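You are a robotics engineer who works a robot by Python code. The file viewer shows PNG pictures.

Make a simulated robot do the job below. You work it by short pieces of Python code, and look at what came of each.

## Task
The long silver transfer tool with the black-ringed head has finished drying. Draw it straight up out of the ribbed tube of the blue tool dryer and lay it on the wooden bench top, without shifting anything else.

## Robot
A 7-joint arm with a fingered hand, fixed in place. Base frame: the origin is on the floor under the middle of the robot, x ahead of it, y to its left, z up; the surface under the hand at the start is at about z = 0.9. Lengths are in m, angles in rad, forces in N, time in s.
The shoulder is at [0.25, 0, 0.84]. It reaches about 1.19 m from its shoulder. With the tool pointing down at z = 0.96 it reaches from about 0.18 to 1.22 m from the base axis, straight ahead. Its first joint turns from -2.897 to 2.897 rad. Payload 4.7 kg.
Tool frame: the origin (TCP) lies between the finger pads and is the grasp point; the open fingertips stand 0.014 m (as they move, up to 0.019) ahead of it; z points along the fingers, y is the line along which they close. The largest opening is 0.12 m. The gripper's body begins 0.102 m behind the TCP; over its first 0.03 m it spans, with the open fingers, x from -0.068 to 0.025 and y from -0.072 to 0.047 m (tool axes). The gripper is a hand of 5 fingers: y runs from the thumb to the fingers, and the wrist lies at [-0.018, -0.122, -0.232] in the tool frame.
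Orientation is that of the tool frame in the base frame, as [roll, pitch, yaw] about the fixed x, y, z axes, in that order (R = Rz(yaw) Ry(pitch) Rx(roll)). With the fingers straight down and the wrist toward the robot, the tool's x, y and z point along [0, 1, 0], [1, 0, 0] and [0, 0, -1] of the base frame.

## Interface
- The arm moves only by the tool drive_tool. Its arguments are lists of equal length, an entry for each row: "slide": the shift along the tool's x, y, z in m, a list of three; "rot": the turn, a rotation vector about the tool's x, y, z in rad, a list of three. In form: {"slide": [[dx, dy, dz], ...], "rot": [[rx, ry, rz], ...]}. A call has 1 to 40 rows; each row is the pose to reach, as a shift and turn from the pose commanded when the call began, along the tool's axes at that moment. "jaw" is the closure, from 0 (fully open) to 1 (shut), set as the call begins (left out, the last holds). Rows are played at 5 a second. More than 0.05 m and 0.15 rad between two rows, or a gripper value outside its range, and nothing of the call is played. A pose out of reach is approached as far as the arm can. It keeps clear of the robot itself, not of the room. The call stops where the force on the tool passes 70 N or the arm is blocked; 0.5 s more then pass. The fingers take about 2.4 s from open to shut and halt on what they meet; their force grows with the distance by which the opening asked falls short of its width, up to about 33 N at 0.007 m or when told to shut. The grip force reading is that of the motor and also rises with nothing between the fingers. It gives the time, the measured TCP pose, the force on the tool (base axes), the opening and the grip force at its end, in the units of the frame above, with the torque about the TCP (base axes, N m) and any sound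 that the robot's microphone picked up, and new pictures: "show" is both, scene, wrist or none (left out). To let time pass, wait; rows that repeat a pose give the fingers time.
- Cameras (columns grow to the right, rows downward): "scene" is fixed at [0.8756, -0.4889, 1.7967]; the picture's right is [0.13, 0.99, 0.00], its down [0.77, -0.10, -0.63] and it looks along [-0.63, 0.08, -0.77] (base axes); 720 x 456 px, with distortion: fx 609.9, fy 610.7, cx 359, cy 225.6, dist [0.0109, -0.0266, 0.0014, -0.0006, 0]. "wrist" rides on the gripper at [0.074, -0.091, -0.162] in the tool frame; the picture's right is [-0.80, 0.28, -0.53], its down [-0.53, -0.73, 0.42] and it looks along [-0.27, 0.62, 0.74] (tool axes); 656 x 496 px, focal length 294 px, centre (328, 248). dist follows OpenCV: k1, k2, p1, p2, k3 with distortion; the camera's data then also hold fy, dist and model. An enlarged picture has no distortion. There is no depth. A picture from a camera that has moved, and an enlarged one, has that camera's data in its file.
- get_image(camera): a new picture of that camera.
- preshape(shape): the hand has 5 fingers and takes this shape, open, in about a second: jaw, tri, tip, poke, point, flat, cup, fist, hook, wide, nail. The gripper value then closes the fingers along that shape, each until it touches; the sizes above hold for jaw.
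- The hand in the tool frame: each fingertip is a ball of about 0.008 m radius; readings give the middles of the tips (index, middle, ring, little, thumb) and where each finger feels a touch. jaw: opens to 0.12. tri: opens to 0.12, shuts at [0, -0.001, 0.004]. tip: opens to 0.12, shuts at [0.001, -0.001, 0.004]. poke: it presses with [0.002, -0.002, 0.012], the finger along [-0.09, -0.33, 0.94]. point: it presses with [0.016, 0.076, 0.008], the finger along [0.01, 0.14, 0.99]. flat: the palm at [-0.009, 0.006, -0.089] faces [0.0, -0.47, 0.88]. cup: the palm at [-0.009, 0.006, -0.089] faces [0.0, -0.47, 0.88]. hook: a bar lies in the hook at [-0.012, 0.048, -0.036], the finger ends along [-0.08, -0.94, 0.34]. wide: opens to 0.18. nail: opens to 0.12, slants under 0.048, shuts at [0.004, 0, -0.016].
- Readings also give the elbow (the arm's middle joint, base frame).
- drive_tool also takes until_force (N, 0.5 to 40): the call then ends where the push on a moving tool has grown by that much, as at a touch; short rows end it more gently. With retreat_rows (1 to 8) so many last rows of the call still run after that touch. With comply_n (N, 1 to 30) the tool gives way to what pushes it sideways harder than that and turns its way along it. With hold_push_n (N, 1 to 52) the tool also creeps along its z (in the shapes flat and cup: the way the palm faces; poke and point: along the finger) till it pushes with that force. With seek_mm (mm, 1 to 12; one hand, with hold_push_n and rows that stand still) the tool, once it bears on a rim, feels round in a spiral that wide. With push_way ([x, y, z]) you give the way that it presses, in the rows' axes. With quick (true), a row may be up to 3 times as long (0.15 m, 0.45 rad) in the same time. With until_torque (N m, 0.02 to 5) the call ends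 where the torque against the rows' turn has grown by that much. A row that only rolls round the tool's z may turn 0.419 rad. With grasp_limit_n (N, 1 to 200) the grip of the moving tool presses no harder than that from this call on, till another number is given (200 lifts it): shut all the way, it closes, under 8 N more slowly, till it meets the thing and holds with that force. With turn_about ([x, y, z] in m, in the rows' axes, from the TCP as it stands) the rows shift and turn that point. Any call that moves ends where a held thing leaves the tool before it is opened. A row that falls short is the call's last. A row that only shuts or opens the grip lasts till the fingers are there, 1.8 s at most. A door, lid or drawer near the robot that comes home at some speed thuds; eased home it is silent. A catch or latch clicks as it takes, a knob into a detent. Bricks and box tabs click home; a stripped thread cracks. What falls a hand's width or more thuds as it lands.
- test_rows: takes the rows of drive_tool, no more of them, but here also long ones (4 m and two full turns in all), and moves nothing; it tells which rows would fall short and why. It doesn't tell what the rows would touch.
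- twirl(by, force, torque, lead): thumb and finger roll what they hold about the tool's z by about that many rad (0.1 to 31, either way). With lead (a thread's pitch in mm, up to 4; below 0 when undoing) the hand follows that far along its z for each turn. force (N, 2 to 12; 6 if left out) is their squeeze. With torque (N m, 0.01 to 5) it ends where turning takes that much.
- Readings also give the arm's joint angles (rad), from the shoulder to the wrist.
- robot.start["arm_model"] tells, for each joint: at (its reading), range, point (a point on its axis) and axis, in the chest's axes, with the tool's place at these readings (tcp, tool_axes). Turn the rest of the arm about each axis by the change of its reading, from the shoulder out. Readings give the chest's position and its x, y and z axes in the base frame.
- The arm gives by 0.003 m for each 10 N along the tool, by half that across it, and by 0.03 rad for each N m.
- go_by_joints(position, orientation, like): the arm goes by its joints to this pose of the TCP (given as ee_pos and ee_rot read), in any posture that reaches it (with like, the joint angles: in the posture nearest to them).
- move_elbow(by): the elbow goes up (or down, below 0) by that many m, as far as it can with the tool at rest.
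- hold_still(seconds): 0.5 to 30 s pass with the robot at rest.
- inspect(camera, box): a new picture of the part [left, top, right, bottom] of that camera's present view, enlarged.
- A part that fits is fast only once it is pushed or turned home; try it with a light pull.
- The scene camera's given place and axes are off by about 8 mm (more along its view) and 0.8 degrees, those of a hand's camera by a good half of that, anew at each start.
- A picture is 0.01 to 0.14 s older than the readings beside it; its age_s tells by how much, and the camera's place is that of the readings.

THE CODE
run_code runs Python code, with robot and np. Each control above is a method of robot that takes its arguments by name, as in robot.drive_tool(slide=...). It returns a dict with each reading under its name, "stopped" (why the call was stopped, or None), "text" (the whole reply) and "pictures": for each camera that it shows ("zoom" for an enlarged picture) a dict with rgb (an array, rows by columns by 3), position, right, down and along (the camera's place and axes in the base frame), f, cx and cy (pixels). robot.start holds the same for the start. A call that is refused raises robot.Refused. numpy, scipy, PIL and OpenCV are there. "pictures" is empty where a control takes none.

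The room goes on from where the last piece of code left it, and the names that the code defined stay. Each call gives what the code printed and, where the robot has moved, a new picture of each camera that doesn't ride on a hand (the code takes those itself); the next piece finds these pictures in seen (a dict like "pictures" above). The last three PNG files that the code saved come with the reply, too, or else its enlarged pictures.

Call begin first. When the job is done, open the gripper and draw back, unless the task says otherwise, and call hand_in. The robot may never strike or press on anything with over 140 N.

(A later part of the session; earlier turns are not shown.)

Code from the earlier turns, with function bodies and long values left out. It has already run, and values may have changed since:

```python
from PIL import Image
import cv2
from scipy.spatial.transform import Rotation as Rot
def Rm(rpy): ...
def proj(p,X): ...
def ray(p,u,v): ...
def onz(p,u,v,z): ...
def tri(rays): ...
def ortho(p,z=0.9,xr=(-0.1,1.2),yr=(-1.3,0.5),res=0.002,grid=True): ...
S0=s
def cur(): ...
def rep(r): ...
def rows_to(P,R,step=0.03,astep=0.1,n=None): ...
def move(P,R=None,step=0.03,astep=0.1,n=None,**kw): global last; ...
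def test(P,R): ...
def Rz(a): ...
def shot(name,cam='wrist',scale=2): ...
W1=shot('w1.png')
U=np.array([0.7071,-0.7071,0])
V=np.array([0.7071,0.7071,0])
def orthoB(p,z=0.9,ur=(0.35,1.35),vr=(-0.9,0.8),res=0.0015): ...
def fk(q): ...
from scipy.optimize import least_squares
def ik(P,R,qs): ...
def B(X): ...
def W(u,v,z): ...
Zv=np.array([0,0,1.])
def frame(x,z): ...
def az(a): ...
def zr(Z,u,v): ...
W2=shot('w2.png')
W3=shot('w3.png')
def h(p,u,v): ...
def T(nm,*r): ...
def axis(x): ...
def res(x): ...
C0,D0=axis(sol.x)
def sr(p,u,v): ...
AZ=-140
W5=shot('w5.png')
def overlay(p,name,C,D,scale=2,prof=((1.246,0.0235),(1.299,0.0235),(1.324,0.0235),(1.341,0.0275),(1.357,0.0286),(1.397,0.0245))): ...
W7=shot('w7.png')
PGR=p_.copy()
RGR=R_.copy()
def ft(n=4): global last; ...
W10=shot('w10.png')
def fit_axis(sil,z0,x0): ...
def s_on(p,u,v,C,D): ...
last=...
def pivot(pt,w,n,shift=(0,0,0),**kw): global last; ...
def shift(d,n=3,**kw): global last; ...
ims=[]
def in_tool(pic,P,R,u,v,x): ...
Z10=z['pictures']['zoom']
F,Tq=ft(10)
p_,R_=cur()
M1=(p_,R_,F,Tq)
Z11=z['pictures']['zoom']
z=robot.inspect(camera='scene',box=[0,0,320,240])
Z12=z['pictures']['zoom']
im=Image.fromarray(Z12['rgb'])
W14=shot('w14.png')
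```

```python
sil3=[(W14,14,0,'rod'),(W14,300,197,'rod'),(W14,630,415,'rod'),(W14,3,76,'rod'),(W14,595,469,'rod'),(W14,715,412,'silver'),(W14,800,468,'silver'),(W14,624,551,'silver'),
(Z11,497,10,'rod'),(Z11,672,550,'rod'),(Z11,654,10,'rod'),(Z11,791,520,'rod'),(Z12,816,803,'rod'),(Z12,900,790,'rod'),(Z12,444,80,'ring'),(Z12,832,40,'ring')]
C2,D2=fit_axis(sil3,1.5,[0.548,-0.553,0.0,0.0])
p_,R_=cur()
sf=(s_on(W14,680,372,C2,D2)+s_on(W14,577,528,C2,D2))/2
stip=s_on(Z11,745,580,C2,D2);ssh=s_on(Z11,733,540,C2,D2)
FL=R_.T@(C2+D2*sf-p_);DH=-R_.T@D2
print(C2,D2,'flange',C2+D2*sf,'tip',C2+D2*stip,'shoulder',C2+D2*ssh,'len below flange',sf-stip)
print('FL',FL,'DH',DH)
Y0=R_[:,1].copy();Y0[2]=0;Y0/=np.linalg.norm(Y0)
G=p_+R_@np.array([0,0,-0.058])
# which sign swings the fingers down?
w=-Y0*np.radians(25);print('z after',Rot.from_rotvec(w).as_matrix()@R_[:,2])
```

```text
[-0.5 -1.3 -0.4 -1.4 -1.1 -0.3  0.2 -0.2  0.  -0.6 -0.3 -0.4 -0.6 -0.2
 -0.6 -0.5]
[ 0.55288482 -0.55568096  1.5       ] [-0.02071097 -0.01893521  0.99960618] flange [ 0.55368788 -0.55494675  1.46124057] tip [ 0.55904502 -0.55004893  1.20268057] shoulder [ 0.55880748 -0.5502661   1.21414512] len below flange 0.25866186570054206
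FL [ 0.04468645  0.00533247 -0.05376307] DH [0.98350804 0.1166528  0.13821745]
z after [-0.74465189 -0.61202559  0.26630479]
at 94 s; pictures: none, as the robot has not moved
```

```python
T('column top near',h(W14,409,424),h(W2,641,608),h(W5,503,553))
T('column top back',h(W14,436,374),h(W2,641,570),h(W5,522,516))
T('eyepiece',h(W14,183,573),h(W2,583,738),h(W3,88,858),ray(S0,68,167))
T('micro base corner',h(W2,308,694),h(W1,661,628),ray(S0,166,322))
T('head corner',h(W14,240,392),h(W2,545,640),h(W5,378,500))
AH=np.array([0,0,-0.058])
def Rfinal(azdeg,pitch,roll):
    d=az(azdeg)*np.cos(np.radians(pitch))-Zv*np.sin(np.radians(pitch))
    Rw=frame(d,-Zv);Rh=frame(DH,[0,0,1.])
    return Rot.from_rotvec(d*np.radians(roll)).as_matrix()@Rw@Rh.T
RF=Rfinal(-27,10,8);print(RF.round(3),'wrist off',B(RF@[-0.018,-0.122,-0.232]))
GF=W(0.755,-0.205,0.972)
p_,R0_=cur();G0=p_+R0_@AH
print(B(G0))
def segd(X,a,b):
    t=np.clip((X-a)@(b-a)/((b-a)@(b-a)),0,1);return np.linalg.norm(X-(a+np.outer(t,b-a)),axis=1)
def boxd(X,lo,hi):
    Xb=np.stack([X@U,X@V,X[:,2]],1);return np.linalg.norm(np.maximum(0,np.maximum(np.array(lo)-Xb,Xb-np.array(hi))),axis=1)
OBS={'tube':lambda X:segd(X,W(.779,-.003,.97),W(.779,-.003,1.12))-0.031,'dryer':lambda X:boxd(X,(.65,-.07,.9),(.845,.07,.98)),'ctrl':lambda X:boxd(X,(.76,.18,.9),(1.12,.65,1.21)),
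'mbase':lambda X:boxd(X,(.745,-.48,.9),(1.03,-.28,.94)),'mhead':lambda X:boxd(X,(.74,-.44,1.02),(1.03,-.32,1.29)),'wall':lambda X:1.16-X@U,'red':lambda X:np.linalg.norm(X-W(.578,-.157,.91),axis=1)-0.037,'blue':lambda X:np.linalg.norm(X-W(.565,-.27,.91),axis=1)-0.037}
def clear(P,R,q):
    q,e=ik(P,R,q);pts=fk(q)[2]
    parts={'rod':(np.array([FL+DH*s for s in np.linspace(0,0.275,12)])@R.T+P,0.009),'head':(np.array([FL-DH*s for s in np.linspace(0,0.125,6)])@R.T+P,0.029),
    'cam':(np.array([[0.074,-0.091,-0.162]])@R.T+P,0.035),'hand':(np.array([[x,y,z] for x in(-0.055,0.015) for y in(-0.04,0.05) for z in(-0.01,-0.07,-0.13)])@R.T+P,0.015),
    'wrist':(pts[5:6],0.08),'arm':(np.linspace(pts[3],pts[5],10),0.06)}
    out=sorted((round(float(f(X).min()-r),3),k,o) for k,(X,r) in parts.items() for o,f in OBS.items())
    return q,e,out[:3]
# orientation path: yaw about the vertical and a rest turn, interpolated apart
YAW=-62
Rrest=Rot.from_matrix(Rz(-YAW)@RF@R0_.T).as_rotvec();print('rest',np.degrees(np.linalg.norm(Rrest)),Rrest/np.linalg.norm(Rrest),Y0)
def Rpath(s): return Rz(YAW*s)@Rot.from_rotvec(Rrest*s).as_matrix()@R0_
G1=W(0.70,-0.11,1.50);G2=W(0.72,-0.17,1.36)
path=[(G1,R0_)]+[(G1+(G2-G1)*s,Rpath(s)) for s in np.linspace(0.125,1,8)]+[(W(0.735,-0.19,z),RF) for z in (1.3,1.2,1.1)]+[(GF+[0,0,0.06],RF),(GF,RF)]
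q=np.array(last['joint angles'])
for G,R in path:
    P=G-R@AH;q,e,o=clear(P,R,q);print(B(G),'tip',B(P+R@(FL+DH*0.27)),q.round(2),round(e,3),'g',(R.T@-Zv).round(2),o)
```

```text
column top near [ 0.4058 -0.9655  1.264 ] B [ 0.97  -0.396  1.264] [0.0002 0.0015 0.0013]
column top back [ 0.457  -0.9725  1.2606] B [ 1.011 -0.364  1.261] [0.0028 0.0014 0.0038]
eyepiece [ 0.2928 -0.7777  1.2497] B [ 0.757 -0.343  1.25 ] [0.0027 0.0016 0.0037 0.0025]
micro base corner [ 0.3315 -0.7324  0.9217] B [ 0.752 -0.283  0.922] [0.0042 0.0007 0.0048]
head corner [ 0.3602 -0.966   1.1172] B [ 0.938 -0.428  1.117] [0.016  0.0082 0.0241]
[[ 0.931 -0.364  0.032]
 [-0.365 -0.921  0.138]
 [-0.021 -0.14  -0.99 ]] wrist off [-0.047  0.076  0.247]
[ 0.784 -0.004  1.506]
rest 79.20843460100387 [ 0.65451639 -0.74467406 -0.13064776] [ 0.65057045 -0.75944591  0.        ]
[ 0.7  -0.11  1.5 ] tip [ 0.701 -0.099  1.185] [ 1.04  0.08 -0.05  1.07 -0.93  1.   -0.75] 0.0 g [0.98 0.12 0.17] [(0.098, 'rod', 'tube'), (0.193, 'rod', 'dryer'), (0.213, 'rod', 'mhead')]
[ 0.702 -0.117  1.482] tip [ 0.716 -0.055  1.174] [ 1.04  0.18 -0.08  0.94 -0.89  1.22 -0.66] 0.0 g [0.94 0.12 0.33] [(0.054, 'rod', 'tube'), (0.18, 'rod', 'dryer'), (0.204, 'hand', 'mhead')]
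[ 0.705 -0.125  1.465] tip [ 0.746 -0.016  1.172] [ 1.05  0.29 -0.11  0.8  -0.85  1.42 -0.57] 0.0 g [0.86 0.12 0.49] [(0.019, 'rod', 'tube'), (0.178, 'rod', 'dryer'), (0.183, 'hand', 'mhead')]
[ 0.707 -0.132  1.448] tip [0.787 0.011 1.179] [ 1.08  0.41 -0.14  0.65 -0.79  1.6  -0.47] 0.0 g [0.77 0.13 0.63] [(0.017, 'rod', 'tube'), (0.158, 'rod', 'ctrl'), (0.165, 'hand', 'mhead')]
[ 0.71 -0.14  1.43] tip [0.836 0.025 1.193] [ 1.12  0.53 -0.17  0.47 -0.73  1.78 -0.35] 0.0 g [0.65 0.13 0.75] [(0.056, 'rod', 'tube'), (0.144, 'rod', 'ctrl'), (0.149, 'hand', 'mhead')]
[ 0.712 -0.147  1.412] tip [0.889 0.023 1.214] [ 1.16  0.64 -0.17  0.27 -0.66  1.93 -0.22] 0.017 g [0.51 0.13 0.85] [(0.106, 'rod', 'tube'), (0.127, 'hand', 'mhead'), (0.146, 'rod', 'ctrl')]
[ 0.715 -0.155  1.395] tip [0.939 0.004 1.241] [ 1.2   0.65 -0.17  0.27 -0.55  1.97  0.  ] 0.012 g [0.36 0.13 0.92] [(0.108, 'hand', 'mhead'), (0.153, 'rod', 'tube'), (0.166, 'rod', 'ctrl')]
[ 0.717 -0.162  1.378] tip [ 0.983 -0.029  1.273] [ 1.24  0.5  -0.07  0.45 -0.42  1.87  0.29] 0.0 g [0.19 0.14 0.97] [(0.096, 'hand', 'mhead'), (0.153, 'head', 'mhead'), (0.164, 'rod', 'wall')]
[ 0.72 -0.17  1.36] tip [ 1.016 -0.074  1.307] [ 1.28  0.37  0.02  0.6  -0.32  1.75  0.54] 0.0 g [0.02 0.14 0.99] [(0.09, 'hand', 'mhead'), (0.131, 'rod', 'wall'), (0.138, 'head', 'mhead')]
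[ 0.735 -0.19   1.3  ] tip [ 1.031 -0.094  1.247] [ 1.3   0.27  0.13  0.78 -0.31  1.56  0.58] 0.0 g [0.02 0.14 0.99] [(0.057, 'hand', 'mhead'), (0.097, 'head', 'mhead'), (0.116, 'rod', 'wall')]
[ 0.735 -0.19   1.2  ] tip [ 1.031 -0.094  1.147] [ 1.3   0.1   0.29  1.05 -0.32  1.31  0.66] 0.0 g [0.02 0.14 0.99] [(0.047, 'hand', 'mhead'), (0.096, 'head', 'mhead'), (0.106, 'hand', 'tube')]
[ 0.735 -0.19   1.1  ] tip [ 1.031 -0.094  1.047] [ 1.3   0.02  0.42  1.22 -0.35  1.1   0.74] 0.0 g [0.02 0.14 0.99] [(0.047, 'hand', 'mhead'), (0.062, 'cam', 'tube'), (0.091, 'hand', 'dryer')]
[ 0.755 -0.205  1.032] tip [ 1.051 -0.109  0.979] [ 1.3   0.05  0.48  1.25 -0.37  0.99  0.79] 0.0 g [0.02 0.14 0.99] [(0.025, 'hand', 'mhead'), (0.033, 'hand', 'mbase'), (0.041, 'cam', 'tube')]
[ 0.755 -0.205  0.972] tip [ 1.051 -0.109  0.919] [ 1.3   0.04  0.55  1.31 -0.41  0.88  0.84] 0.0 g [0.02 0.14 0.99] [(0.013, 'hand', 'mbase'), (0.025, 'hand', 'mhead'), (0.036, 'wrist', 'tube')]
at 94 s; pictures: none, as the robot has not moved
```

```python
RF=Rfinal(-29,10,8);GF=W(0.755,-0.19,0.972)
YAW=-64
Rrest=Rot.from_matrix(Rz(-YAW)@RF@R0_.T).as_rotvec()
def Rpath(s): return Rz(YAW*min(1,1.4*s))@Rot.from_rotvec(Rrest*s).as_matrix()@R0_
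G1=W(0.68,-0.17,1.505);G2=W(0.715,-0.17,1.33)
path=[(G1,R0_)]+[(G1+(G2-G1)*s,Rpath(s)) for s in np.linspace(0.125,1,8)]+[(W(0.735,-0.18,z),RF) for z in (1.25,1.18,1.1)]+[(GF+[0,0,0.06],RF),(GF,RF)]
q=np.array(last['joint angles'])
for G,R in path:
    P=G-R@AH;q,e,o=clear(P,R,q);print(B(G),'tip',B(P+R@(FL+DH*0.27)),q.round(2),round(e,3),o)
```

```text
[ 0.68  -0.17   1.505] tip [ 0.681 -0.159  1.19 ] [ 1.19  0.09 -0.06  1.05 -0.79  0.91 -0.87] 0.0 [(0.156, 'rod', 'tube'), (0.16, 'rod', 'mhead'), (0.198, 'hand', 'mhead')]
[ 0.684 -0.17   1.483] tip [ 0.702 -0.108  1.175] [ 1.14  0.21 -0.09  0.92 -0.86  1.2  -0.69] 0.0 [(0.099, 'rod', 'tube'), (0.172, 'hand', 'mhead'), (0.183, 'rod', 'mhead')]
[ 0.689 -0.17   1.461] tip [ 0.742 -0.067  1.168] [ 1.13  0.33 -0.11  0.76 -0.87  1.45 -0.55] 0.0 [(0.044, 'rod', 'tube'), (0.149, 'hand', 'mhead'), (0.175, 'rod', 'dryer')]
[ 0.693 -0.17   1.439] tip [ 0.797 -0.043  1.17 ] [ 1.13  0.48 -0.15  0.56 -0.86  1.69 -0.41] 0.0 [(0.023, 'rod', 'tube'), (0.131, 'hand', 'mhead'), (0.176, 'head', 'mhead')]
[ 0.697 -0.17   1.418] tip [ 0.86 -0.04  1.18] [ 1.15  0.66 -0.17  0.27 -0.86  1.92 -0.3 ] 0.029 [(0.067, 'rod', 'tube'), (0.117, 'hand', 'mhead'), (0.166, 'head', 'mhead')]
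[ 0.702 -0.17   1.396] tip [ 0.921 -0.06   1.197] [ 1.17  0.66 -0.17  0.3  -0.79  2.01 -0.02] 0.074 [(0.106, 'hand', 'mhead'), (0.129, 'rod', 'tube'), (0.155, 'head', 'mhead')]
[ 0.706 -0.17   1.374] tip [ 0.968 -0.085  1.22 ] [ 1.2   0.62 -0.17  0.4  -0.66  2.01  0.26] 0.028 [(0.099, 'hand', 'mhead'), (0.145, 'head', 'mhead'), (0.165, 'rod', 'mhead')]
[ 0.711 -0.17   1.352] tip [ 0.995 -0.083  1.247] [ 1.24  0.44 -0.09  0.65 -0.48  1.82  0.47] 0.0 [(0.098, 'hand', 'mhead'), (0.137, 'head', 'mhead'), (0.152, 'rod', 'wall')]
[ 0.715 -0.17   1.33 ] tip [ 1.014 -0.085  1.277] [ 1.28  0.31 -0.02  0.83 -0.33  1.63  0.61] 0.0 [(0.094, 'hand', 'mhead'), (0.128, 'head', 'mhead'), (0.133, 'rod', 'wall')]
[ 0.735 -0.18   1.25 ] tip [ 1.034 -0.095  1.197] [ 1.28  0.22  0.09  1.03 -0.34  1.43  0.68] 0.0 [(0.062, 'hand', 'mhead'), (0.107, 'head', 'mhead'), (0.113, 'rod', 'wall')]
[ 0.735 -0.18   1.18 ] tip [ 1.034 -0.095  1.127] [ 1.28  0.14  0.18  1.19 -0.35  1.27  0.74] 0.0 [(0.058, 'hand', 'mhead'), (0.092, 'hand', 'tube'), (0.107, 'head', 'mhead')]
[ 0.735 -0.18   1.1  ] tip [ 1.034 -0.095  1.047] [ 1.28  0.08  0.27  1.33 -0.38  1.1   0.81] 0.0 [(0.057, 'cam', 'tube'), (0.058, 'hand', 'mhead'), (0.084, 'hand', 'dryer')]
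[ 0.755 -0.19   1.032] tip [ 1.054 -0.105  0.979] [ 1.27  0.11  0.33  1.37 -0.4   0.98  0.87] 0.0 [(0.028, 'cam', 'tube'), (0.04, 'hand', 'mbase'), (0.041, 'hand', 'mhead')]
[ 0.755 -0.19   0.972] tip [ 1.054 -0.105  0.919] [ 1.27  0.11  0.39  1.43 -0.44  0.87  0.93] 0.0 [(0.021, 'wrist', 'tube'), (0.025, 'cam', 'tube'), (0.025, 'hand', 'mbase')]
at 94 s; pictures: none, as the robot has not moved
```

```python
RF=Rfinal(-28,10,12);GF=W(0.75,-0.195,0.972)
Rrest=Rot.from_matrix(Rz(-YAW)@RF@R0_.T).as_rotvec()
def Rpath(s): return Rz(YAW*s)@Rot.from_rotvec(Rrest*s).as_matrix()@R0_
G1=W(0.58,-0.20,1.45);G2=W(0.63,-0.18,1.30)
path=[(G0+(G1-G0)*[1,1,0]*0.6,R0_),(G1,R0_)]+[(G1+(G2-G1)*s,Rpath(s)) for s in np.linspace(0.125,1,8)]+[(W(0.68,-0.18,1.24),RF),(W(0.73,-0.185,1.18),RF),(W(0.74,-0.19,1.1),RF),(GF+[0,0,0.06],RF),(GF,RF)]
q=np.array(last['joint angles'])
for G,R in path:
    P=G-R@AH;q,e,o=clear(P,R,q);print(B(G),'tip',B(P+R@(FL+DH*0.27)),q.round(2),round(e,3),o)
```

```text
[ 0.661 -0.122  1.506] tip [ 0.662 -0.111  1.191] [ 1.09  0.02 -0.06  1.13 -0.88  0.97 -0.79] 0.0 [(0.132, 'rod', 'tube'), (0.201, 'rod', 'dryer'), (0.212, 'rod', 'mhead')]
[ 0.58 -0.2   1.45] tip [ 0.581 -0.189  1.135] [ 1.37 -0.16  0.01  1.39 -0.69  0.68 -0.9 ] 0.0 [(0.175, 'hand', 'mhead'), (0.176, 'rod', 'red'), (0.189, 'rod', 'blue')]
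[ 0.586 -0.197  1.431] tip [ 0.598 -0.134  1.123] [ 1.31 -0.09 -0.01  1.31 -0.75  0.94 -0.72] 0.0 [(0.151, 'rod', 'dryer'), (0.159, 'hand', 'mhead'), (0.164, 'rod', 'red')]
[ 0.592 -0.195  1.412] tip [ 0.63  -0.085  1.12 ] [ 1.28 -0.01 -0.02  1.22 -0.75  1.15 -0.57] 0.0 [(0.128, 'rod', 'dryer'), (0.128, 'rod', 'tube'), (0.147, 'hand', 'mhead')]
[ 0.599 -0.192  1.394] tip [ 0.676 -0.047  1.125] [ 1.28  0.07 -0.04  1.14 -0.7   1.33 -0.42] 0.0 [(0.07, 'rod', 'tube'), (0.132, 'rod', 'dryer'), (0.138, 'hand', 'mhead')]
[ 0.605 -0.19   1.375] tip [ 0.729 -0.023  1.138] [ 1.29  0.13 -0.05  1.07 -0.63  1.48 -0.26] 0.0 [(0.013, 'rod', 'tube'), (0.133, 'hand', 'mhead'), (0.145, 'rod', 'dryer')]
[ 0.611 -0.187  1.356] tip [ 0.787 -0.016  1.158] [ 1.31  0.17 -0.05  1.03 -0.54  1.57 -0.09] 0.0 [(-0.002, 'rod', 'tube'), (0.13, 'hand', 'mhead'), (0.163, 'head', 'mhead')]
[ 0.617 -0.185  1.338] tip [ 0.842 -0.026  1.184] [ 1.34  0.18 -0.04  1.02 -0.44  1.61  0.11] 0.0 [(0.053, 'rod', 'tube'), (0.123, 'hand', 'mhead'), (0.155, 'head', 'mhead')]
[ 0.624 -0.182  1.319] tip [ 0.89  -0.051  1.214] [ 1.37  0.16 -0.03  1.06 -0.34  1.6   0.32] 0.0 [(0.108, 'rod', 'tube'), (0.115, 'hand', 'mhead'), (0.146, 'head', 'mhead')]
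[ 0.63 -0.18  1.3 ] tip [ 0.927 -0.09   1.247] [ 1.39  0.12  0.    1.13 -0.24  1.53  0.54] 0.0 [(0.11, 'hand', 'mhead'), (0.138, 'head', 'mhead'), (0.153, 'rod', 'tube')]
[ 0.68 -0.18  1.24] tip [ 0.977 -0.09   1.187] [ 1.34  0.14  0.06  1.18 -0.27  1.41  0.62] 0.0 [(0.075, 'hand', 'mhead'), (0.122, 'head', 'mhead'), (0.13, 'rod', 'tube')]
[ 0.73  -0.185  1.18 ] tip [ 1.027 -0.095  1.127] [ 1.3   0.19  0.1   1.2  -0.29  1.31  0.69] 0.0 [(0.051, 'hand', 'mhead'), (0.097, 'hand', 'tube'), (0.103, 'head', 'mhead')]
[ 0.74 -0.19  1.1 ] tip [ 1.037 -0.1    1.047] [ 1.3   0.16  0.18  1.32 -0.3   1.15  0.75] 0.0 [(0.042, 'hand', 'mhead'), (0.073, 'cam', 'tube'), (0.092, 'hand', 'dryer')]
[ 0.75  -0.195  1.032] tip [ 1.047 -0.105  0.979] [ 1.3   0.17  0.25  1.39 -0.33  1.02  0.8 ] 0.0 [(0.033, 'hand', 'mhead'), (0.04, 'hand', 'mbase'), (0.041, 'cam', 'tube')]
[ 0.75  -0.195  0.972] tip [ 1.047 -0.105  0.919] [ 1.3   0.16  0.31  1.46 -0.35  0.9   0.84] 0.0 [(0.028, 'hand', 'mbase'), (0.033, 'hand', 'mhead'), (0.036, 'cam', 'tube')]
at 94 s; pictures: none, as the robot has not moved
```

```python
G1=W(0.54,-0.19,1.50);G2=W(0.57,-0.19,1.37)
path=[(G1,R0_)]+[(G1+(G2-G1)*s,Rpath(s)) for s in np.linspace(0.1,1,10)]+[(W(0.63,-0.185,1.31),RF),(W(0.68,-0.18,1.24),RF),(W(0.73,-0.185,1.18),RF),(W(0.74,-0.19,1.1),RF),(GF+[0,0,0.06],RF),(GF,RF)]
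q=np.array(last['joint angles'])
for G,R in path:
    P=G-R@AH;q,e,o=clear(P,R,q);print(B(G),'tip',B(P+R@(FL+DH*0.27)),q.round(2),round(e,3),o)
```

```text
[ 0.54 -0.19  1.5 ] tip [ 0.541 -0.179  1.185] [ 1.41 -0.15 -0.05  1.31 -0.56  0.77 -1.06] 0.0 [(0.227, 'rod', 'red'), (0.234, 'rod', 'mhead'), (0.238, 'hand', 'mhead')]
[ 0.543 -0.19   1.487] tip [ 0.551 -0.137  1.176] [ 1.36 -0.09 -0.06  1.24 -0.64  0.97 -0.9 ] 0.0 [(0.216, 'rod', 'dryer'), (0.218, 'rod', 'red'), (0.227, 'hand', 'mhead')]
[ 0.546 -0.19   1.474] tip [ 0.572 -0.098  1.174] [ 1.34 -0.03 -0.07  1.16 -0.67  1.15 -0.76] 0.0 [(0.192, 'rod', 'tube'), (0.197, 'rod', 'dryer'), (0.216, 'hand', 'mhead')]
[ 0.549 -0.19   1.461] tip [ 0.601 -0.064  1.177] [ 1.33  0.04 -0.09  1.08 -0.67  1.32 -0.65] 0.0 [(0.154, 'rod', 'tube'), (0.189, 'rod', 'dryer'), (0.208, 'hand', 'mhead')]
[ 0.552 -0.19   1.448] tip [ 0.638 -0.039  1.185] [ 1.33  0.1  -0.1   1.01 -0.64  1.46 -0.53] 0.0 [(0.116, 'rod', 'tube'), (0.192, 'rod', 'dryer'), (0.2, 'hand', 'mhead')]
[ 0.555 -0.19   1.435] tip [ 0.679 -0.023  1.198] [ 1.35  0.15 -0.11  0.94 -0.6   1.58 -0.4 ] 0.0 [(0.084, 'rod', 'tube'), (0.193, 'hand', 'mhead'), (0.205, 'rod', 'dryer')]
[ 0.558 -0.19   1.422] tip [ 0.723 -0.018  1.216] [ 1.37  0.19 -0.11  0.9  -0.54  1.67 -0.26] 0.0 [(0.067, 'rod', 'tube'), (0.186, 'hand', 'mhead'), (0.19, 'rod', 'ctrl')]
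[ 0.561 -0.19   1.409] tip [ 0.766 -0.024  1.237] [ 1.4   0.21 -0.11  0.88 -0.46  1.74 -0.1 ] 0.0 [(0.076, 'rod', 'tube'), (0.179, 'hand', 'mhead'), (0.194, 'rod', 'ctrl')]
[ 0.564 -0.19   1.396] tip [ 0.807 -0.04   1.262] [ 1.43  0.21 -0.11  0.89 -0.38  1.76  0.06] 0.0 [(0.107, 'rod', 'tube'), (0.173, 'hand', 'mhead'), (0.196, 'head', 'mhead')]
[ 0.567 -0.19   1.383] tip [ 0.841 -0.066  1.289] [ 1.46  0.19 -0.09  0.93 -0.29  1.74  0.24] 0.0 [(0.15, 'rod', 'tube'), (0.166, 'hand', 'mhead'), (0.186, 'head', 'mhead')]
[ 0.57 -0.19  1.37] tip [ 0.867 -0.1    1.317] [ 1.49  0.15 -0.07  0.99 -0.21  1.68  0.42] 0.0 [(0.16, 'hand', 'mhead'), (0.175, 'rod', 'mhead'), (0.176, 'head', 'mhead')]
[ 0.63  -0.185  1.31 ] tip [ 0.927 -0.095  1.257] [ 1.4   0.14 -0.01  1.09 -0.24  1.56  0.53] 0.0 [(0.107, 'hand', 'mhead'), (0.134, 'head', 'mhead'), (0.152, 'rod', 'mhead')]
[ 0.68 -0.18  1.24] tip [ 0.977 -0.09   1.187] [ 1.34  0.14  0.06  1.18 -0.27  1.41  0.62] 0.0 [(0.075, 'hand', 'mhead'), (0.122, 'head', 'mhead'), (0.13, 'rod', 'tube')]
[ 0.73  -0.185  1.18 ] tip [ 1.027 -0.095  1.127] [ 1.3   0.19  0.1   1.2  -0.29  1.32  0.69] 0.0 [(0.051, 'hand', 'mhead'), (0.097, 'hand', 'tube'), (0.103, 'head', 'mhead')]
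[ 0.74 -0.19  1.1 ] tip [ 1.037 -0.1    1.047] [ 1.3   0.16  0.19  1.32 -0.3   1.15  0.75] 0.0 [(0.042, 'hand', 'mhead'), (0.073, 'cam', 'tube'), (0.092, 'hand', 'dryer')]
[ 0.75  -0.195  1.032] tip [ 1.047 -0.105  0.979] [ 1.3   0.16  0.25  1.39 -0.33  1.02  0.79] 0.0 [(0.033, 'hand', 'mhead'), (0.04, 'hand', 'mbase'), (0.041, 'cam', 'tube')]
[ 0.75  -0.195  0.972] tip [ 1.047 -0.105  0.919] [ 1.3   0.16  0.31  1.46 -0.35  0.9   0.84] 0.0 [(0.028, 'hand', 'mbase'), (0.033, 'hand', 'mhead'), (0.036, 'cam', 'tube')]
at 94 s; pictures: none, as the robot has not moved
```

```python
def follow(poses,step=0.01,astep=0.035,**kw):
    global last
    p0,R0=cur();pp,Rp=p0,R0;sl=[];ro=[]
    for G,R in poses:
        P=G-R@AH;w=Rot.from_matrix(Rp.T@R).as_rotvec()
        n=int(max(1,np.ceil(np.linalg.norm(P-pp)/step),np.ceil(np.linalg.norm(w)/astep)))
        for i in range(n):
            s=(i+1)/n;Pi=pp+(P-pp)*s;Ri=Rp@Rot.from_rotvec(w*s).as_matrix()
            sl.append(list(map(float,R0.T@(Pi-p0))));ro.append(list(map(float,Rot.from_matrix(R0.T@Ri).as_rotvec())))
        pp,Rp=P,R
    assert len(sl)<=40,len(sl)
    last=robot.drive_tool(slide=sl,rot=ro,**kw);rep(last);print('touch',last.get('touch'));return last
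follow([path[0]],step=0.011)
if not last['stopped']:
    follow(path[1:4])
    F,Tq=ft(10);p_,R_=cur();M2=(p_,R_,F,Tq)
def com(Ms):
    A=[];b=[]
    for p_,R_,F,Tq in Ms:
        f=R_.T@np.array([0,0,-6.08]);A.append(-np.array([[0,-f[2],f[1]],[f[2],0,-f[0]],[-f[1],f[0],0]]));b.append(R_.T@Tq)
    return np.linalg.lstsq(np.vstack(A),np.concatenate(b),rcond=None)[0]
c=com([M1,M2]);print('com',c,'above flange',(FL-c)@DH)
W15=shot('w15.png')
```

```text
t 100.0 stop None pos [ 0.2013 -0.5535  1.4936] rot [-2.528  1.368  1.313] F [0.1, 0.2, -6.0] T [-0.27, 0.29, -0.03] open 0.0037 g 32.8 q [1.422, -0.157, -0.037, 1.29, -0.539, 0.77, -1.079] elb [0.2453, 0.0448, 1.328]
touch [[0.0118, 0.0209, -0.0617], None, None, [-0.0636, 0.0202, -0.0736], [-0.0018, -0.023, -0.0535]]
t 104.0 stop None pos [ 0.2069 -0.5354  1.429 ] rot [-2.876  0.976  0.582] F [0.2, 0.6, -5.0] T [-0.11, 0.28, 0.04] open 0.003 g 33.0 q [1.326, 0.026, -0.068, 1.073, -0.672, 1.318, -0.648] elb [0.2565, -0.0365, 1.3277]
touch [[0.012, 0.0198, -0.0598], None, None, [-0.062, 0.0214, -0.0721], [-0.0018, -0.0234, -0.0539]]
F [-0.03  0.08 -6.1 ] T [-0.074  0.318  0.009] T tool [ 0.056 -0.321 -0.015] open 0.0034 touch [[0.0145, 0.0195, -0.0587], None, None, [-0.0623, 0.0191, -0.0636], [-0.0004, -0.026, -0.065]]
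com [-0.00309314 -0.00025876 -0.0655046 ] above flange 0.04926672708447694
at 109 s; pictures: scene, w15.png
```

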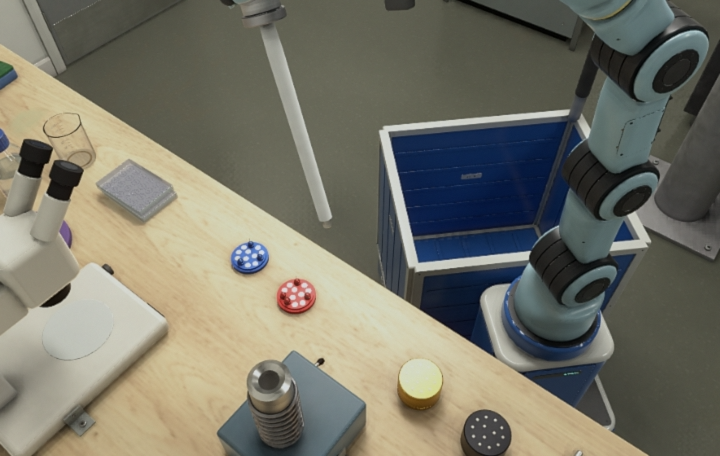

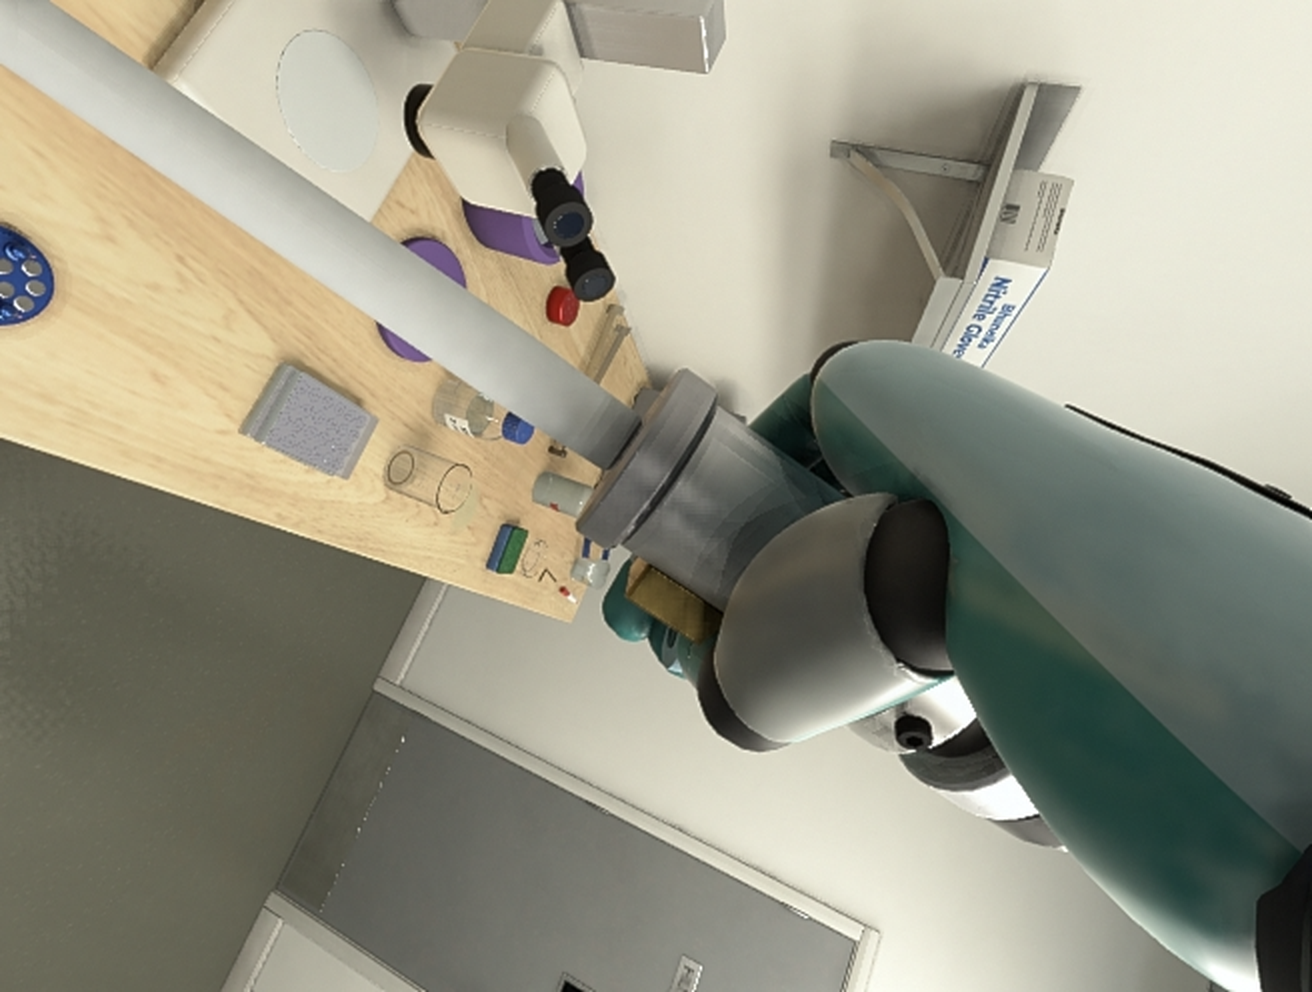

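```python
follow(path[4:8])
if not last['stopped']:
    W16=shot('w16.png')
    follow(path[8:11])
    F,Tq=ft(6);p_,R_=cur();M3=(p_,R_,F,Tq)
    c=com([M1,M2,M3]);print('com',c,'above flange',(FL-c)@DH);print(last['fingertips'])
W17=shot('w17.png')
```

```text
t 114.4 stop None pos [ 0.2399 -0.5192  1.3574] rot [-2.936  0.421  0.006] F [0.2, -0.3, -6.5] T [0.07, 0.13, 0.05] open 0.0032 g 32.9 q [1.401, 0.204, -0.094, 0.864, -0.456, 1.738, -0.108] elb [0.2693, -0.1184, 1.3167]
touch [[0.0115, 0.021, -0.0611], None, None, [-0.0641, 0.0201, -0.0692], [-0.0015, -0.025, -0.0643]]
t 118.4 stop None pos [ 0.272  -0.5262  1.3142] rot [-2.937  0.014 -0.405] F [0.3, 0.1, -6.0] T [0.07, -0.06, 0.01] open 0.0032 g 33.4 q [1.489, 0.136, -0.047, 0.977, -0.215, 1.686, 0.415] elb [0.2576, -0.0975, 1.3221]
touch [[0.011, 0.0213, -0.0611], None, None, [-0.064, 0.0205, -0.0684], [-0.0009, -0.0253, -0.0651]]
F [-0.06 -0.03 -6.07] T [ 0.06  -0.03  -0.002] T tool [ 0.067  0.004 -0.   ] open 0.0032 touch [[0.0121, 0.0211, -0.0604], None, None, [-0.0644, 0.0199, -0.0701], [-0.0009, -0.0253, -0.0652]]
com [-0.00175383 -0.00077023 -0.06487915] above flange 0.04792272338339578
[[0.0057, -0.0025, 0.001], [-0.0122, 0.01, 0.0057], [-0.0317, -0.0003, -0.0026], [-0.0511, 0.0064, -0.0133], [-0.0066, 0.0034, -0.0051]]
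at 121 s; pictures: scene, w16.png, w17.png
```

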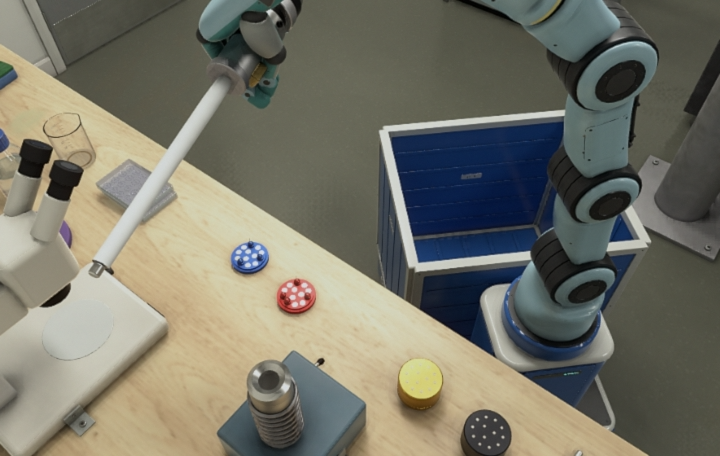

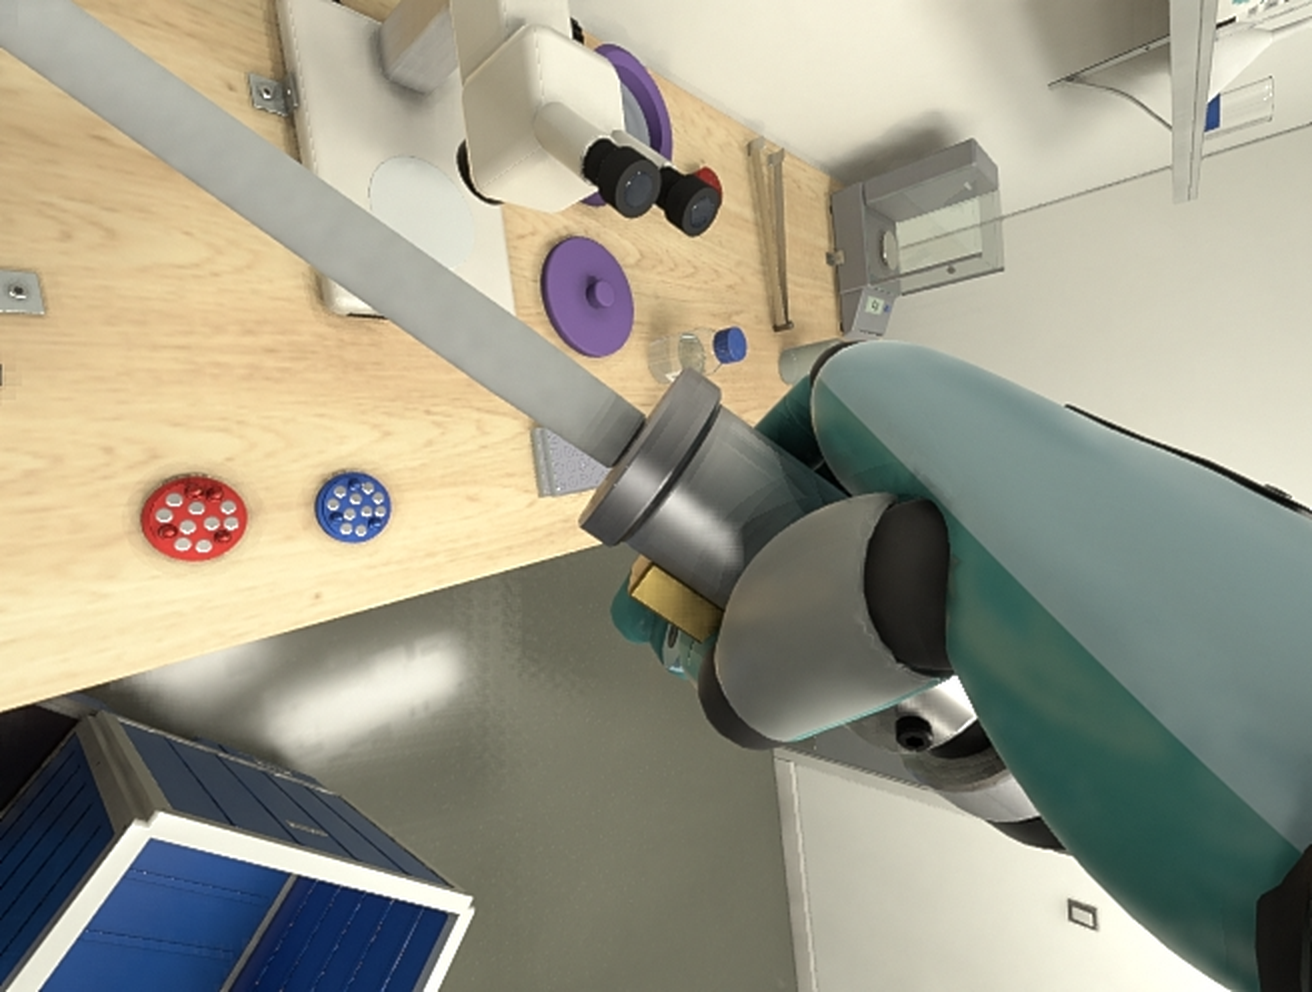

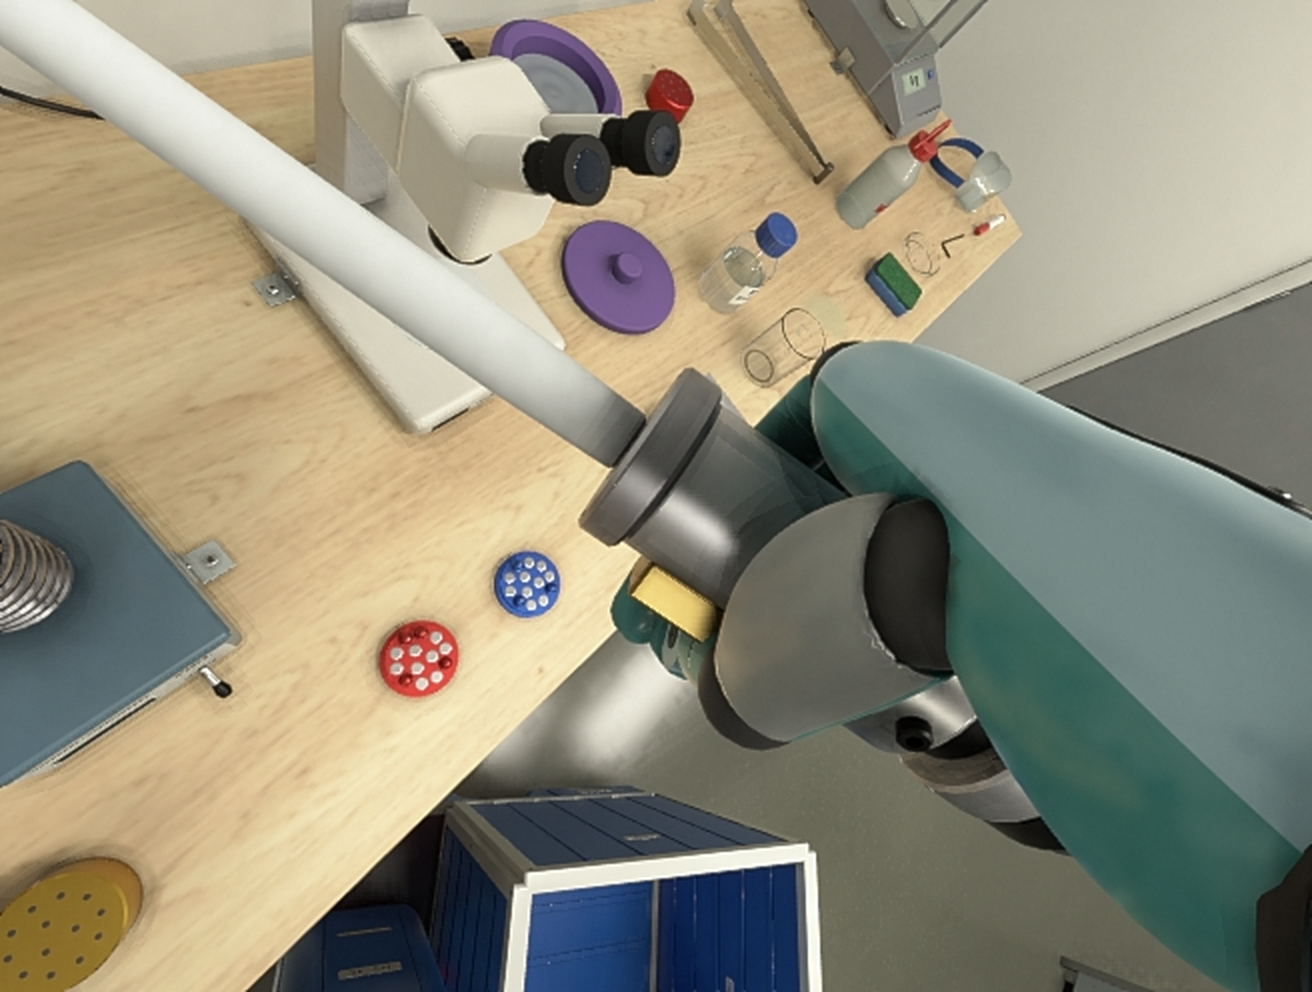

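```python
z=robot.inspect(camera='scene',box=[40,0,340,300]);Z13=z['pictures']['zoom'];im=Image.fromarray(Z13['rgb']);im=im.resize((im.width*2,im.height*2),Image.LANCZOS)
a=np.array(im);p_,R_=cur()
for s_ in np.arange(0,0.281,0.02):
    u,v=proj(Z13,p_+R_@(FL+DH*s_))[0]*2;cv2.circle(a,(int(u),int(v)),2,(255,0,0),-1)
for f in last['fingertips']:
    u,v=proj(Z13,p_+R_@np.array(f))[0]*2;cv2.circle(a,(int(u),int(v)),2,(255,255,0),-1)
Image.fromarray(a).save('z8.png')
z=robot.inspect(camera='scene',box=[170,0,320,120]);Z14=z['pictures']['zoom'];im=Image.fromarray(Z14['rgb']);im.resize((im.width*2,im.height*2),Image.LANCZOS).save('z9.png')
```

```text
at 121 s; pictures: z8.png, z9.png
```

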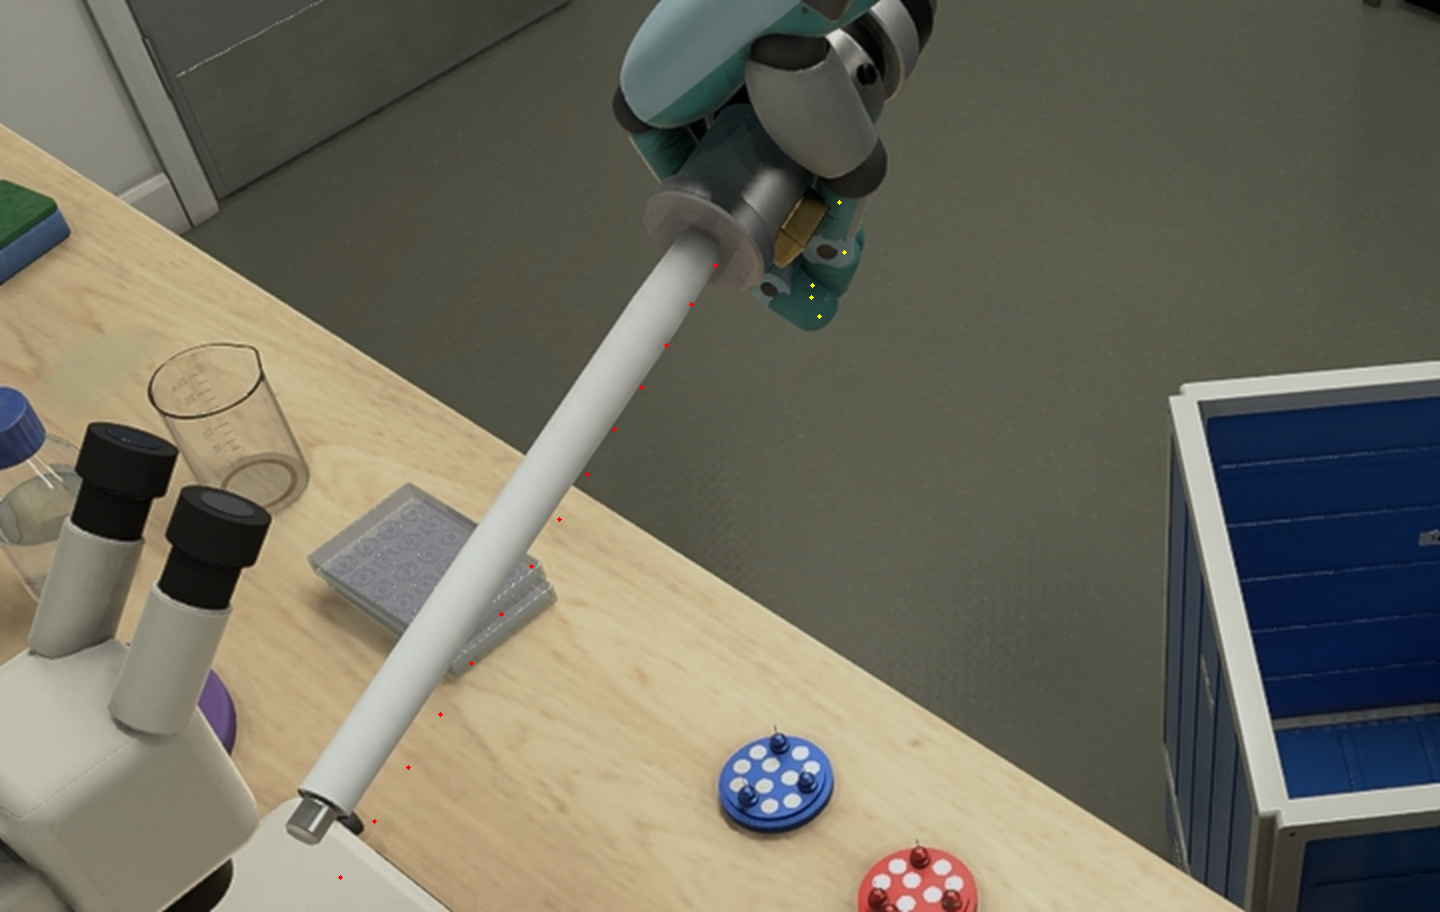

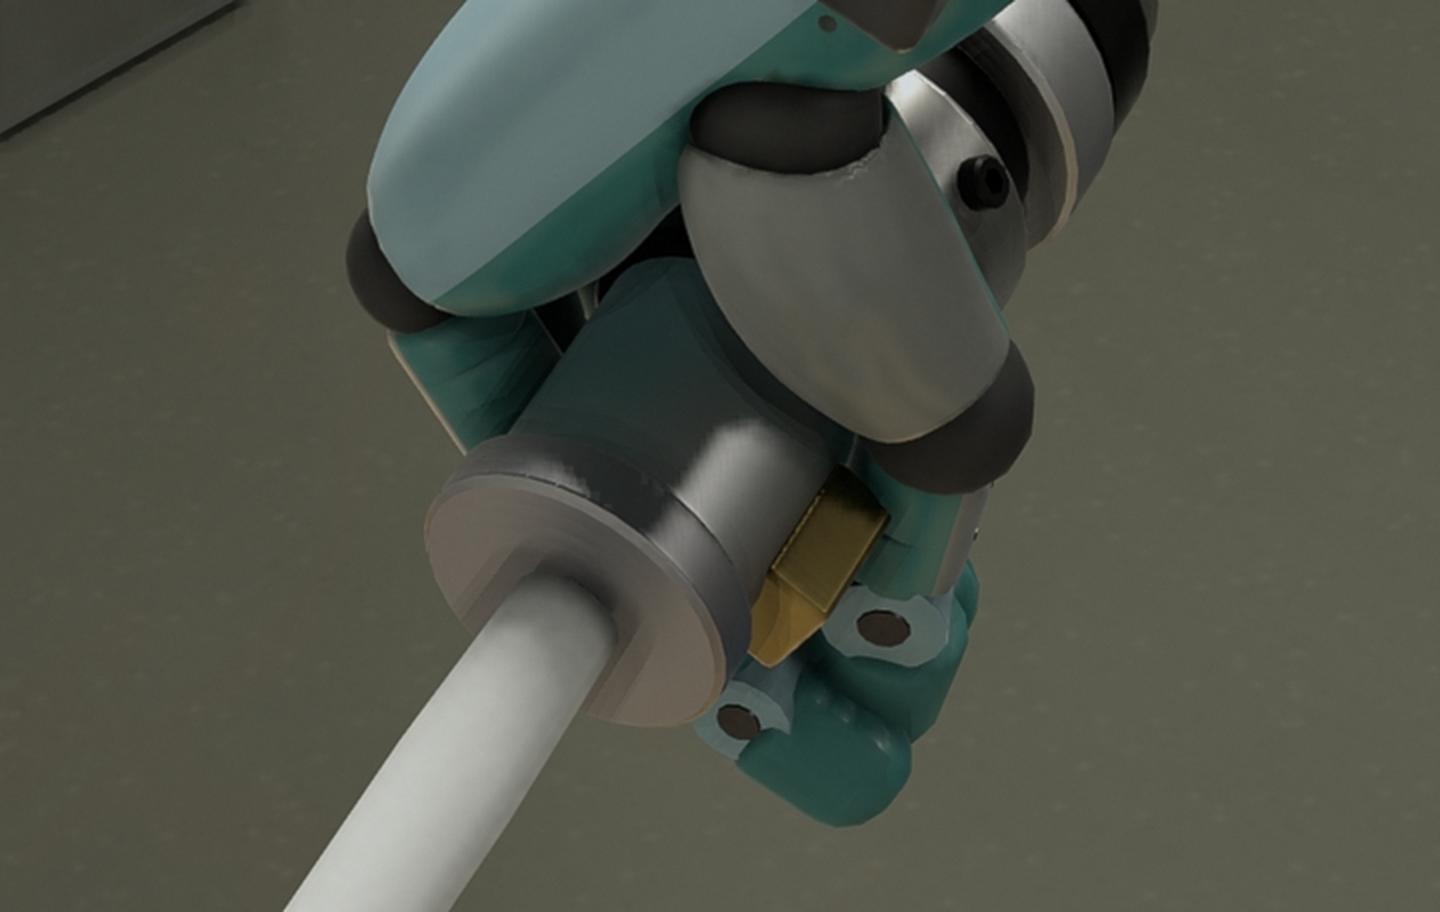

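```python
def fit_hand(sil,p_,R_):
    rad={'silver':0.0211,'rod':0.0085}
    def ax(x):
        d=np.array([1,x[2],x[3]]);return np.array([0.045,x[0],x[1]]),d/np.linalg.norm(d)
    def res(x):
        c,d=ax(x);c=p_+R_@c;d=R_@d;out=[]
        for p,u,v,k in sil:
            o,r=h(p,u,v);n=np.cross(r,d);n/=np.linalg.norm(n);out.append(abs((o-c)@n)-rad[k])
        return np.array(out)
    s=least_squares(res,[0.005,-0.056,0.13,0.12]);print((s.fun*1000).round(1));return ax(s.x)
sil4=[(W17,52,0,'rod'),(W17,640,412,'rod'),(W17,2,47,'rod'),(W17,605,467,'rod'),(W17,725,408,'silver'),(W17,628,546,'silver'),
(Z13,302,790,'rod'),(Z13,349,814,'rod'),(Z13,672,248,'rod'),(Z13,712,275,'rod')]
c_,d_=fit_hand(sil4,p_,R_)
Cw,Dw=p_+R_@c_,R_@d_
sf=(s_on(W17,692,368,Cw,Dw)+s_on(W17,581,521,Cw,Dw))/2
print(c_,d_,sf,'shoulder',s_on(Z13,323,803,Cw,Dw),'tip',s_on(Z13,304,835,Cw,Dw))
FL=c_+d_*sf;DH=d_
RF=Rfinal(-28,9,10);print(RF.round(3))
path2=[(W(0.63,-0.185,1.31),RF),(W(0.68,-0.18,1.24),RF),(W(0.73,-0.185,1.18),RF),(W(0.74,-0.19,1.10),RF)]
q=np.array(last['joint angles'])
for G,R in path2+[(GF,RF)]:
    P=G-R@AH;q,e,o=clear(P,R,q);print(B(G),'tip',B(P+R@(FL+DH*0.27)),'top',B(P+R@(FL-DH*0.151)),q.round(2),round(e,3),o)
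follow(path2[:3],step=0.011,until_force=8)
W18=shot('w18.png')
```

```text
[-2.4 -2.9 -8.3  0.7 -2.5  2.9  2.  -3.9  1.7 -3.1]
[ 0.045       0.00391928 -0.06324417] [ 0.79626518 -0.44052501 -0.41460762] 0.007239684878710137 shoulder 0.49192235597251516 tip 0.5004143477919121
[[ 0.439 -0.799 -0.411]
 [-0.702 -0.591  0.398]
 [-0.56   0.114 -0.82 ]]
[ 0.63  -0.185  1.31 ] tip [ 0.931 -0.117  1.246] top [ 0.533 -0.239  1.312] [ 1.19  0.34 -0.    0.95 -1.    2.01  0.76] 0.0 [(0.112, 'head', 'mhead'), (0.115, 'hand', 'mhead'), (0.129, 'rod', 'mhead')]
[ 0.68 -0.18  1.24] tip [ 0.981 -0.112  1.176] top [ 0.583 -0.234  1.242] [ 1.15  0.37  0.06  0.99 -0.95  1.96  0.9 ] 0.0 [(0.075, 'hand', 'mhead'), (0.099, 'head', 'mhead'), (0.12, 'cam', 'tube')]
[ 0.73  -0.185  1.18 ] tip [ 1.031 -0.117  1.116] top [ 0.633 -0.239  1.182] [ 1.13  0.46  0.08  0.96 -0.93  1.93  0.99] 0.0 [(0.068, 'hand', 'mhead'), (0.08, 'head', 'mhead'), (0.097, 'arm', 'tube')]
[ 0.74 -0.19  1.1 ] tip [ 1.041 -0.122  1.036] top [ 0.643 -0.244  1.102] [ 1.13  0.43  0.17  1.07 -0.88  1.82  1.12] 0.0 [(0.034, 'arm', 'tube'), (0.038, 'wrist', 'tube'), (0.063, 'hand', 'mhead')]
[ 0.75  -0.195  0.972] tip [ 1.051 -0.127  0.908] top [ 0.653 -0.249  0.974] [ 1.13  0.44  0.29  1.18 -0.85  1.67  1.31] 0.0 [(-0.051, 'arm', 'tube'), (-0.011, 'wrist', 'tube'), (0.022, 'hand', 'mbase')]
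t 133.4 stop None pos [ 0.3626 -0.6228  1.1318] rot [ 3.005  0.599 -1.009] F [-0.3, -0.4, -6.9] T [0.14, 0.18, -0.01] open 0.0032 g 33.0 q [1.129, 0.443, 0.105, 0.955, -0.927, 1.929, 0.984] elb [0.364, -0.2424, 1.2472]
touch [[0.0115, 0.0211, -0.0605], None, None, [-0.0641, 0.0201, -0.0691], [-0.0012, -0.025, -0.0652]]
at 133 s; pictures: scene, w18.png
```

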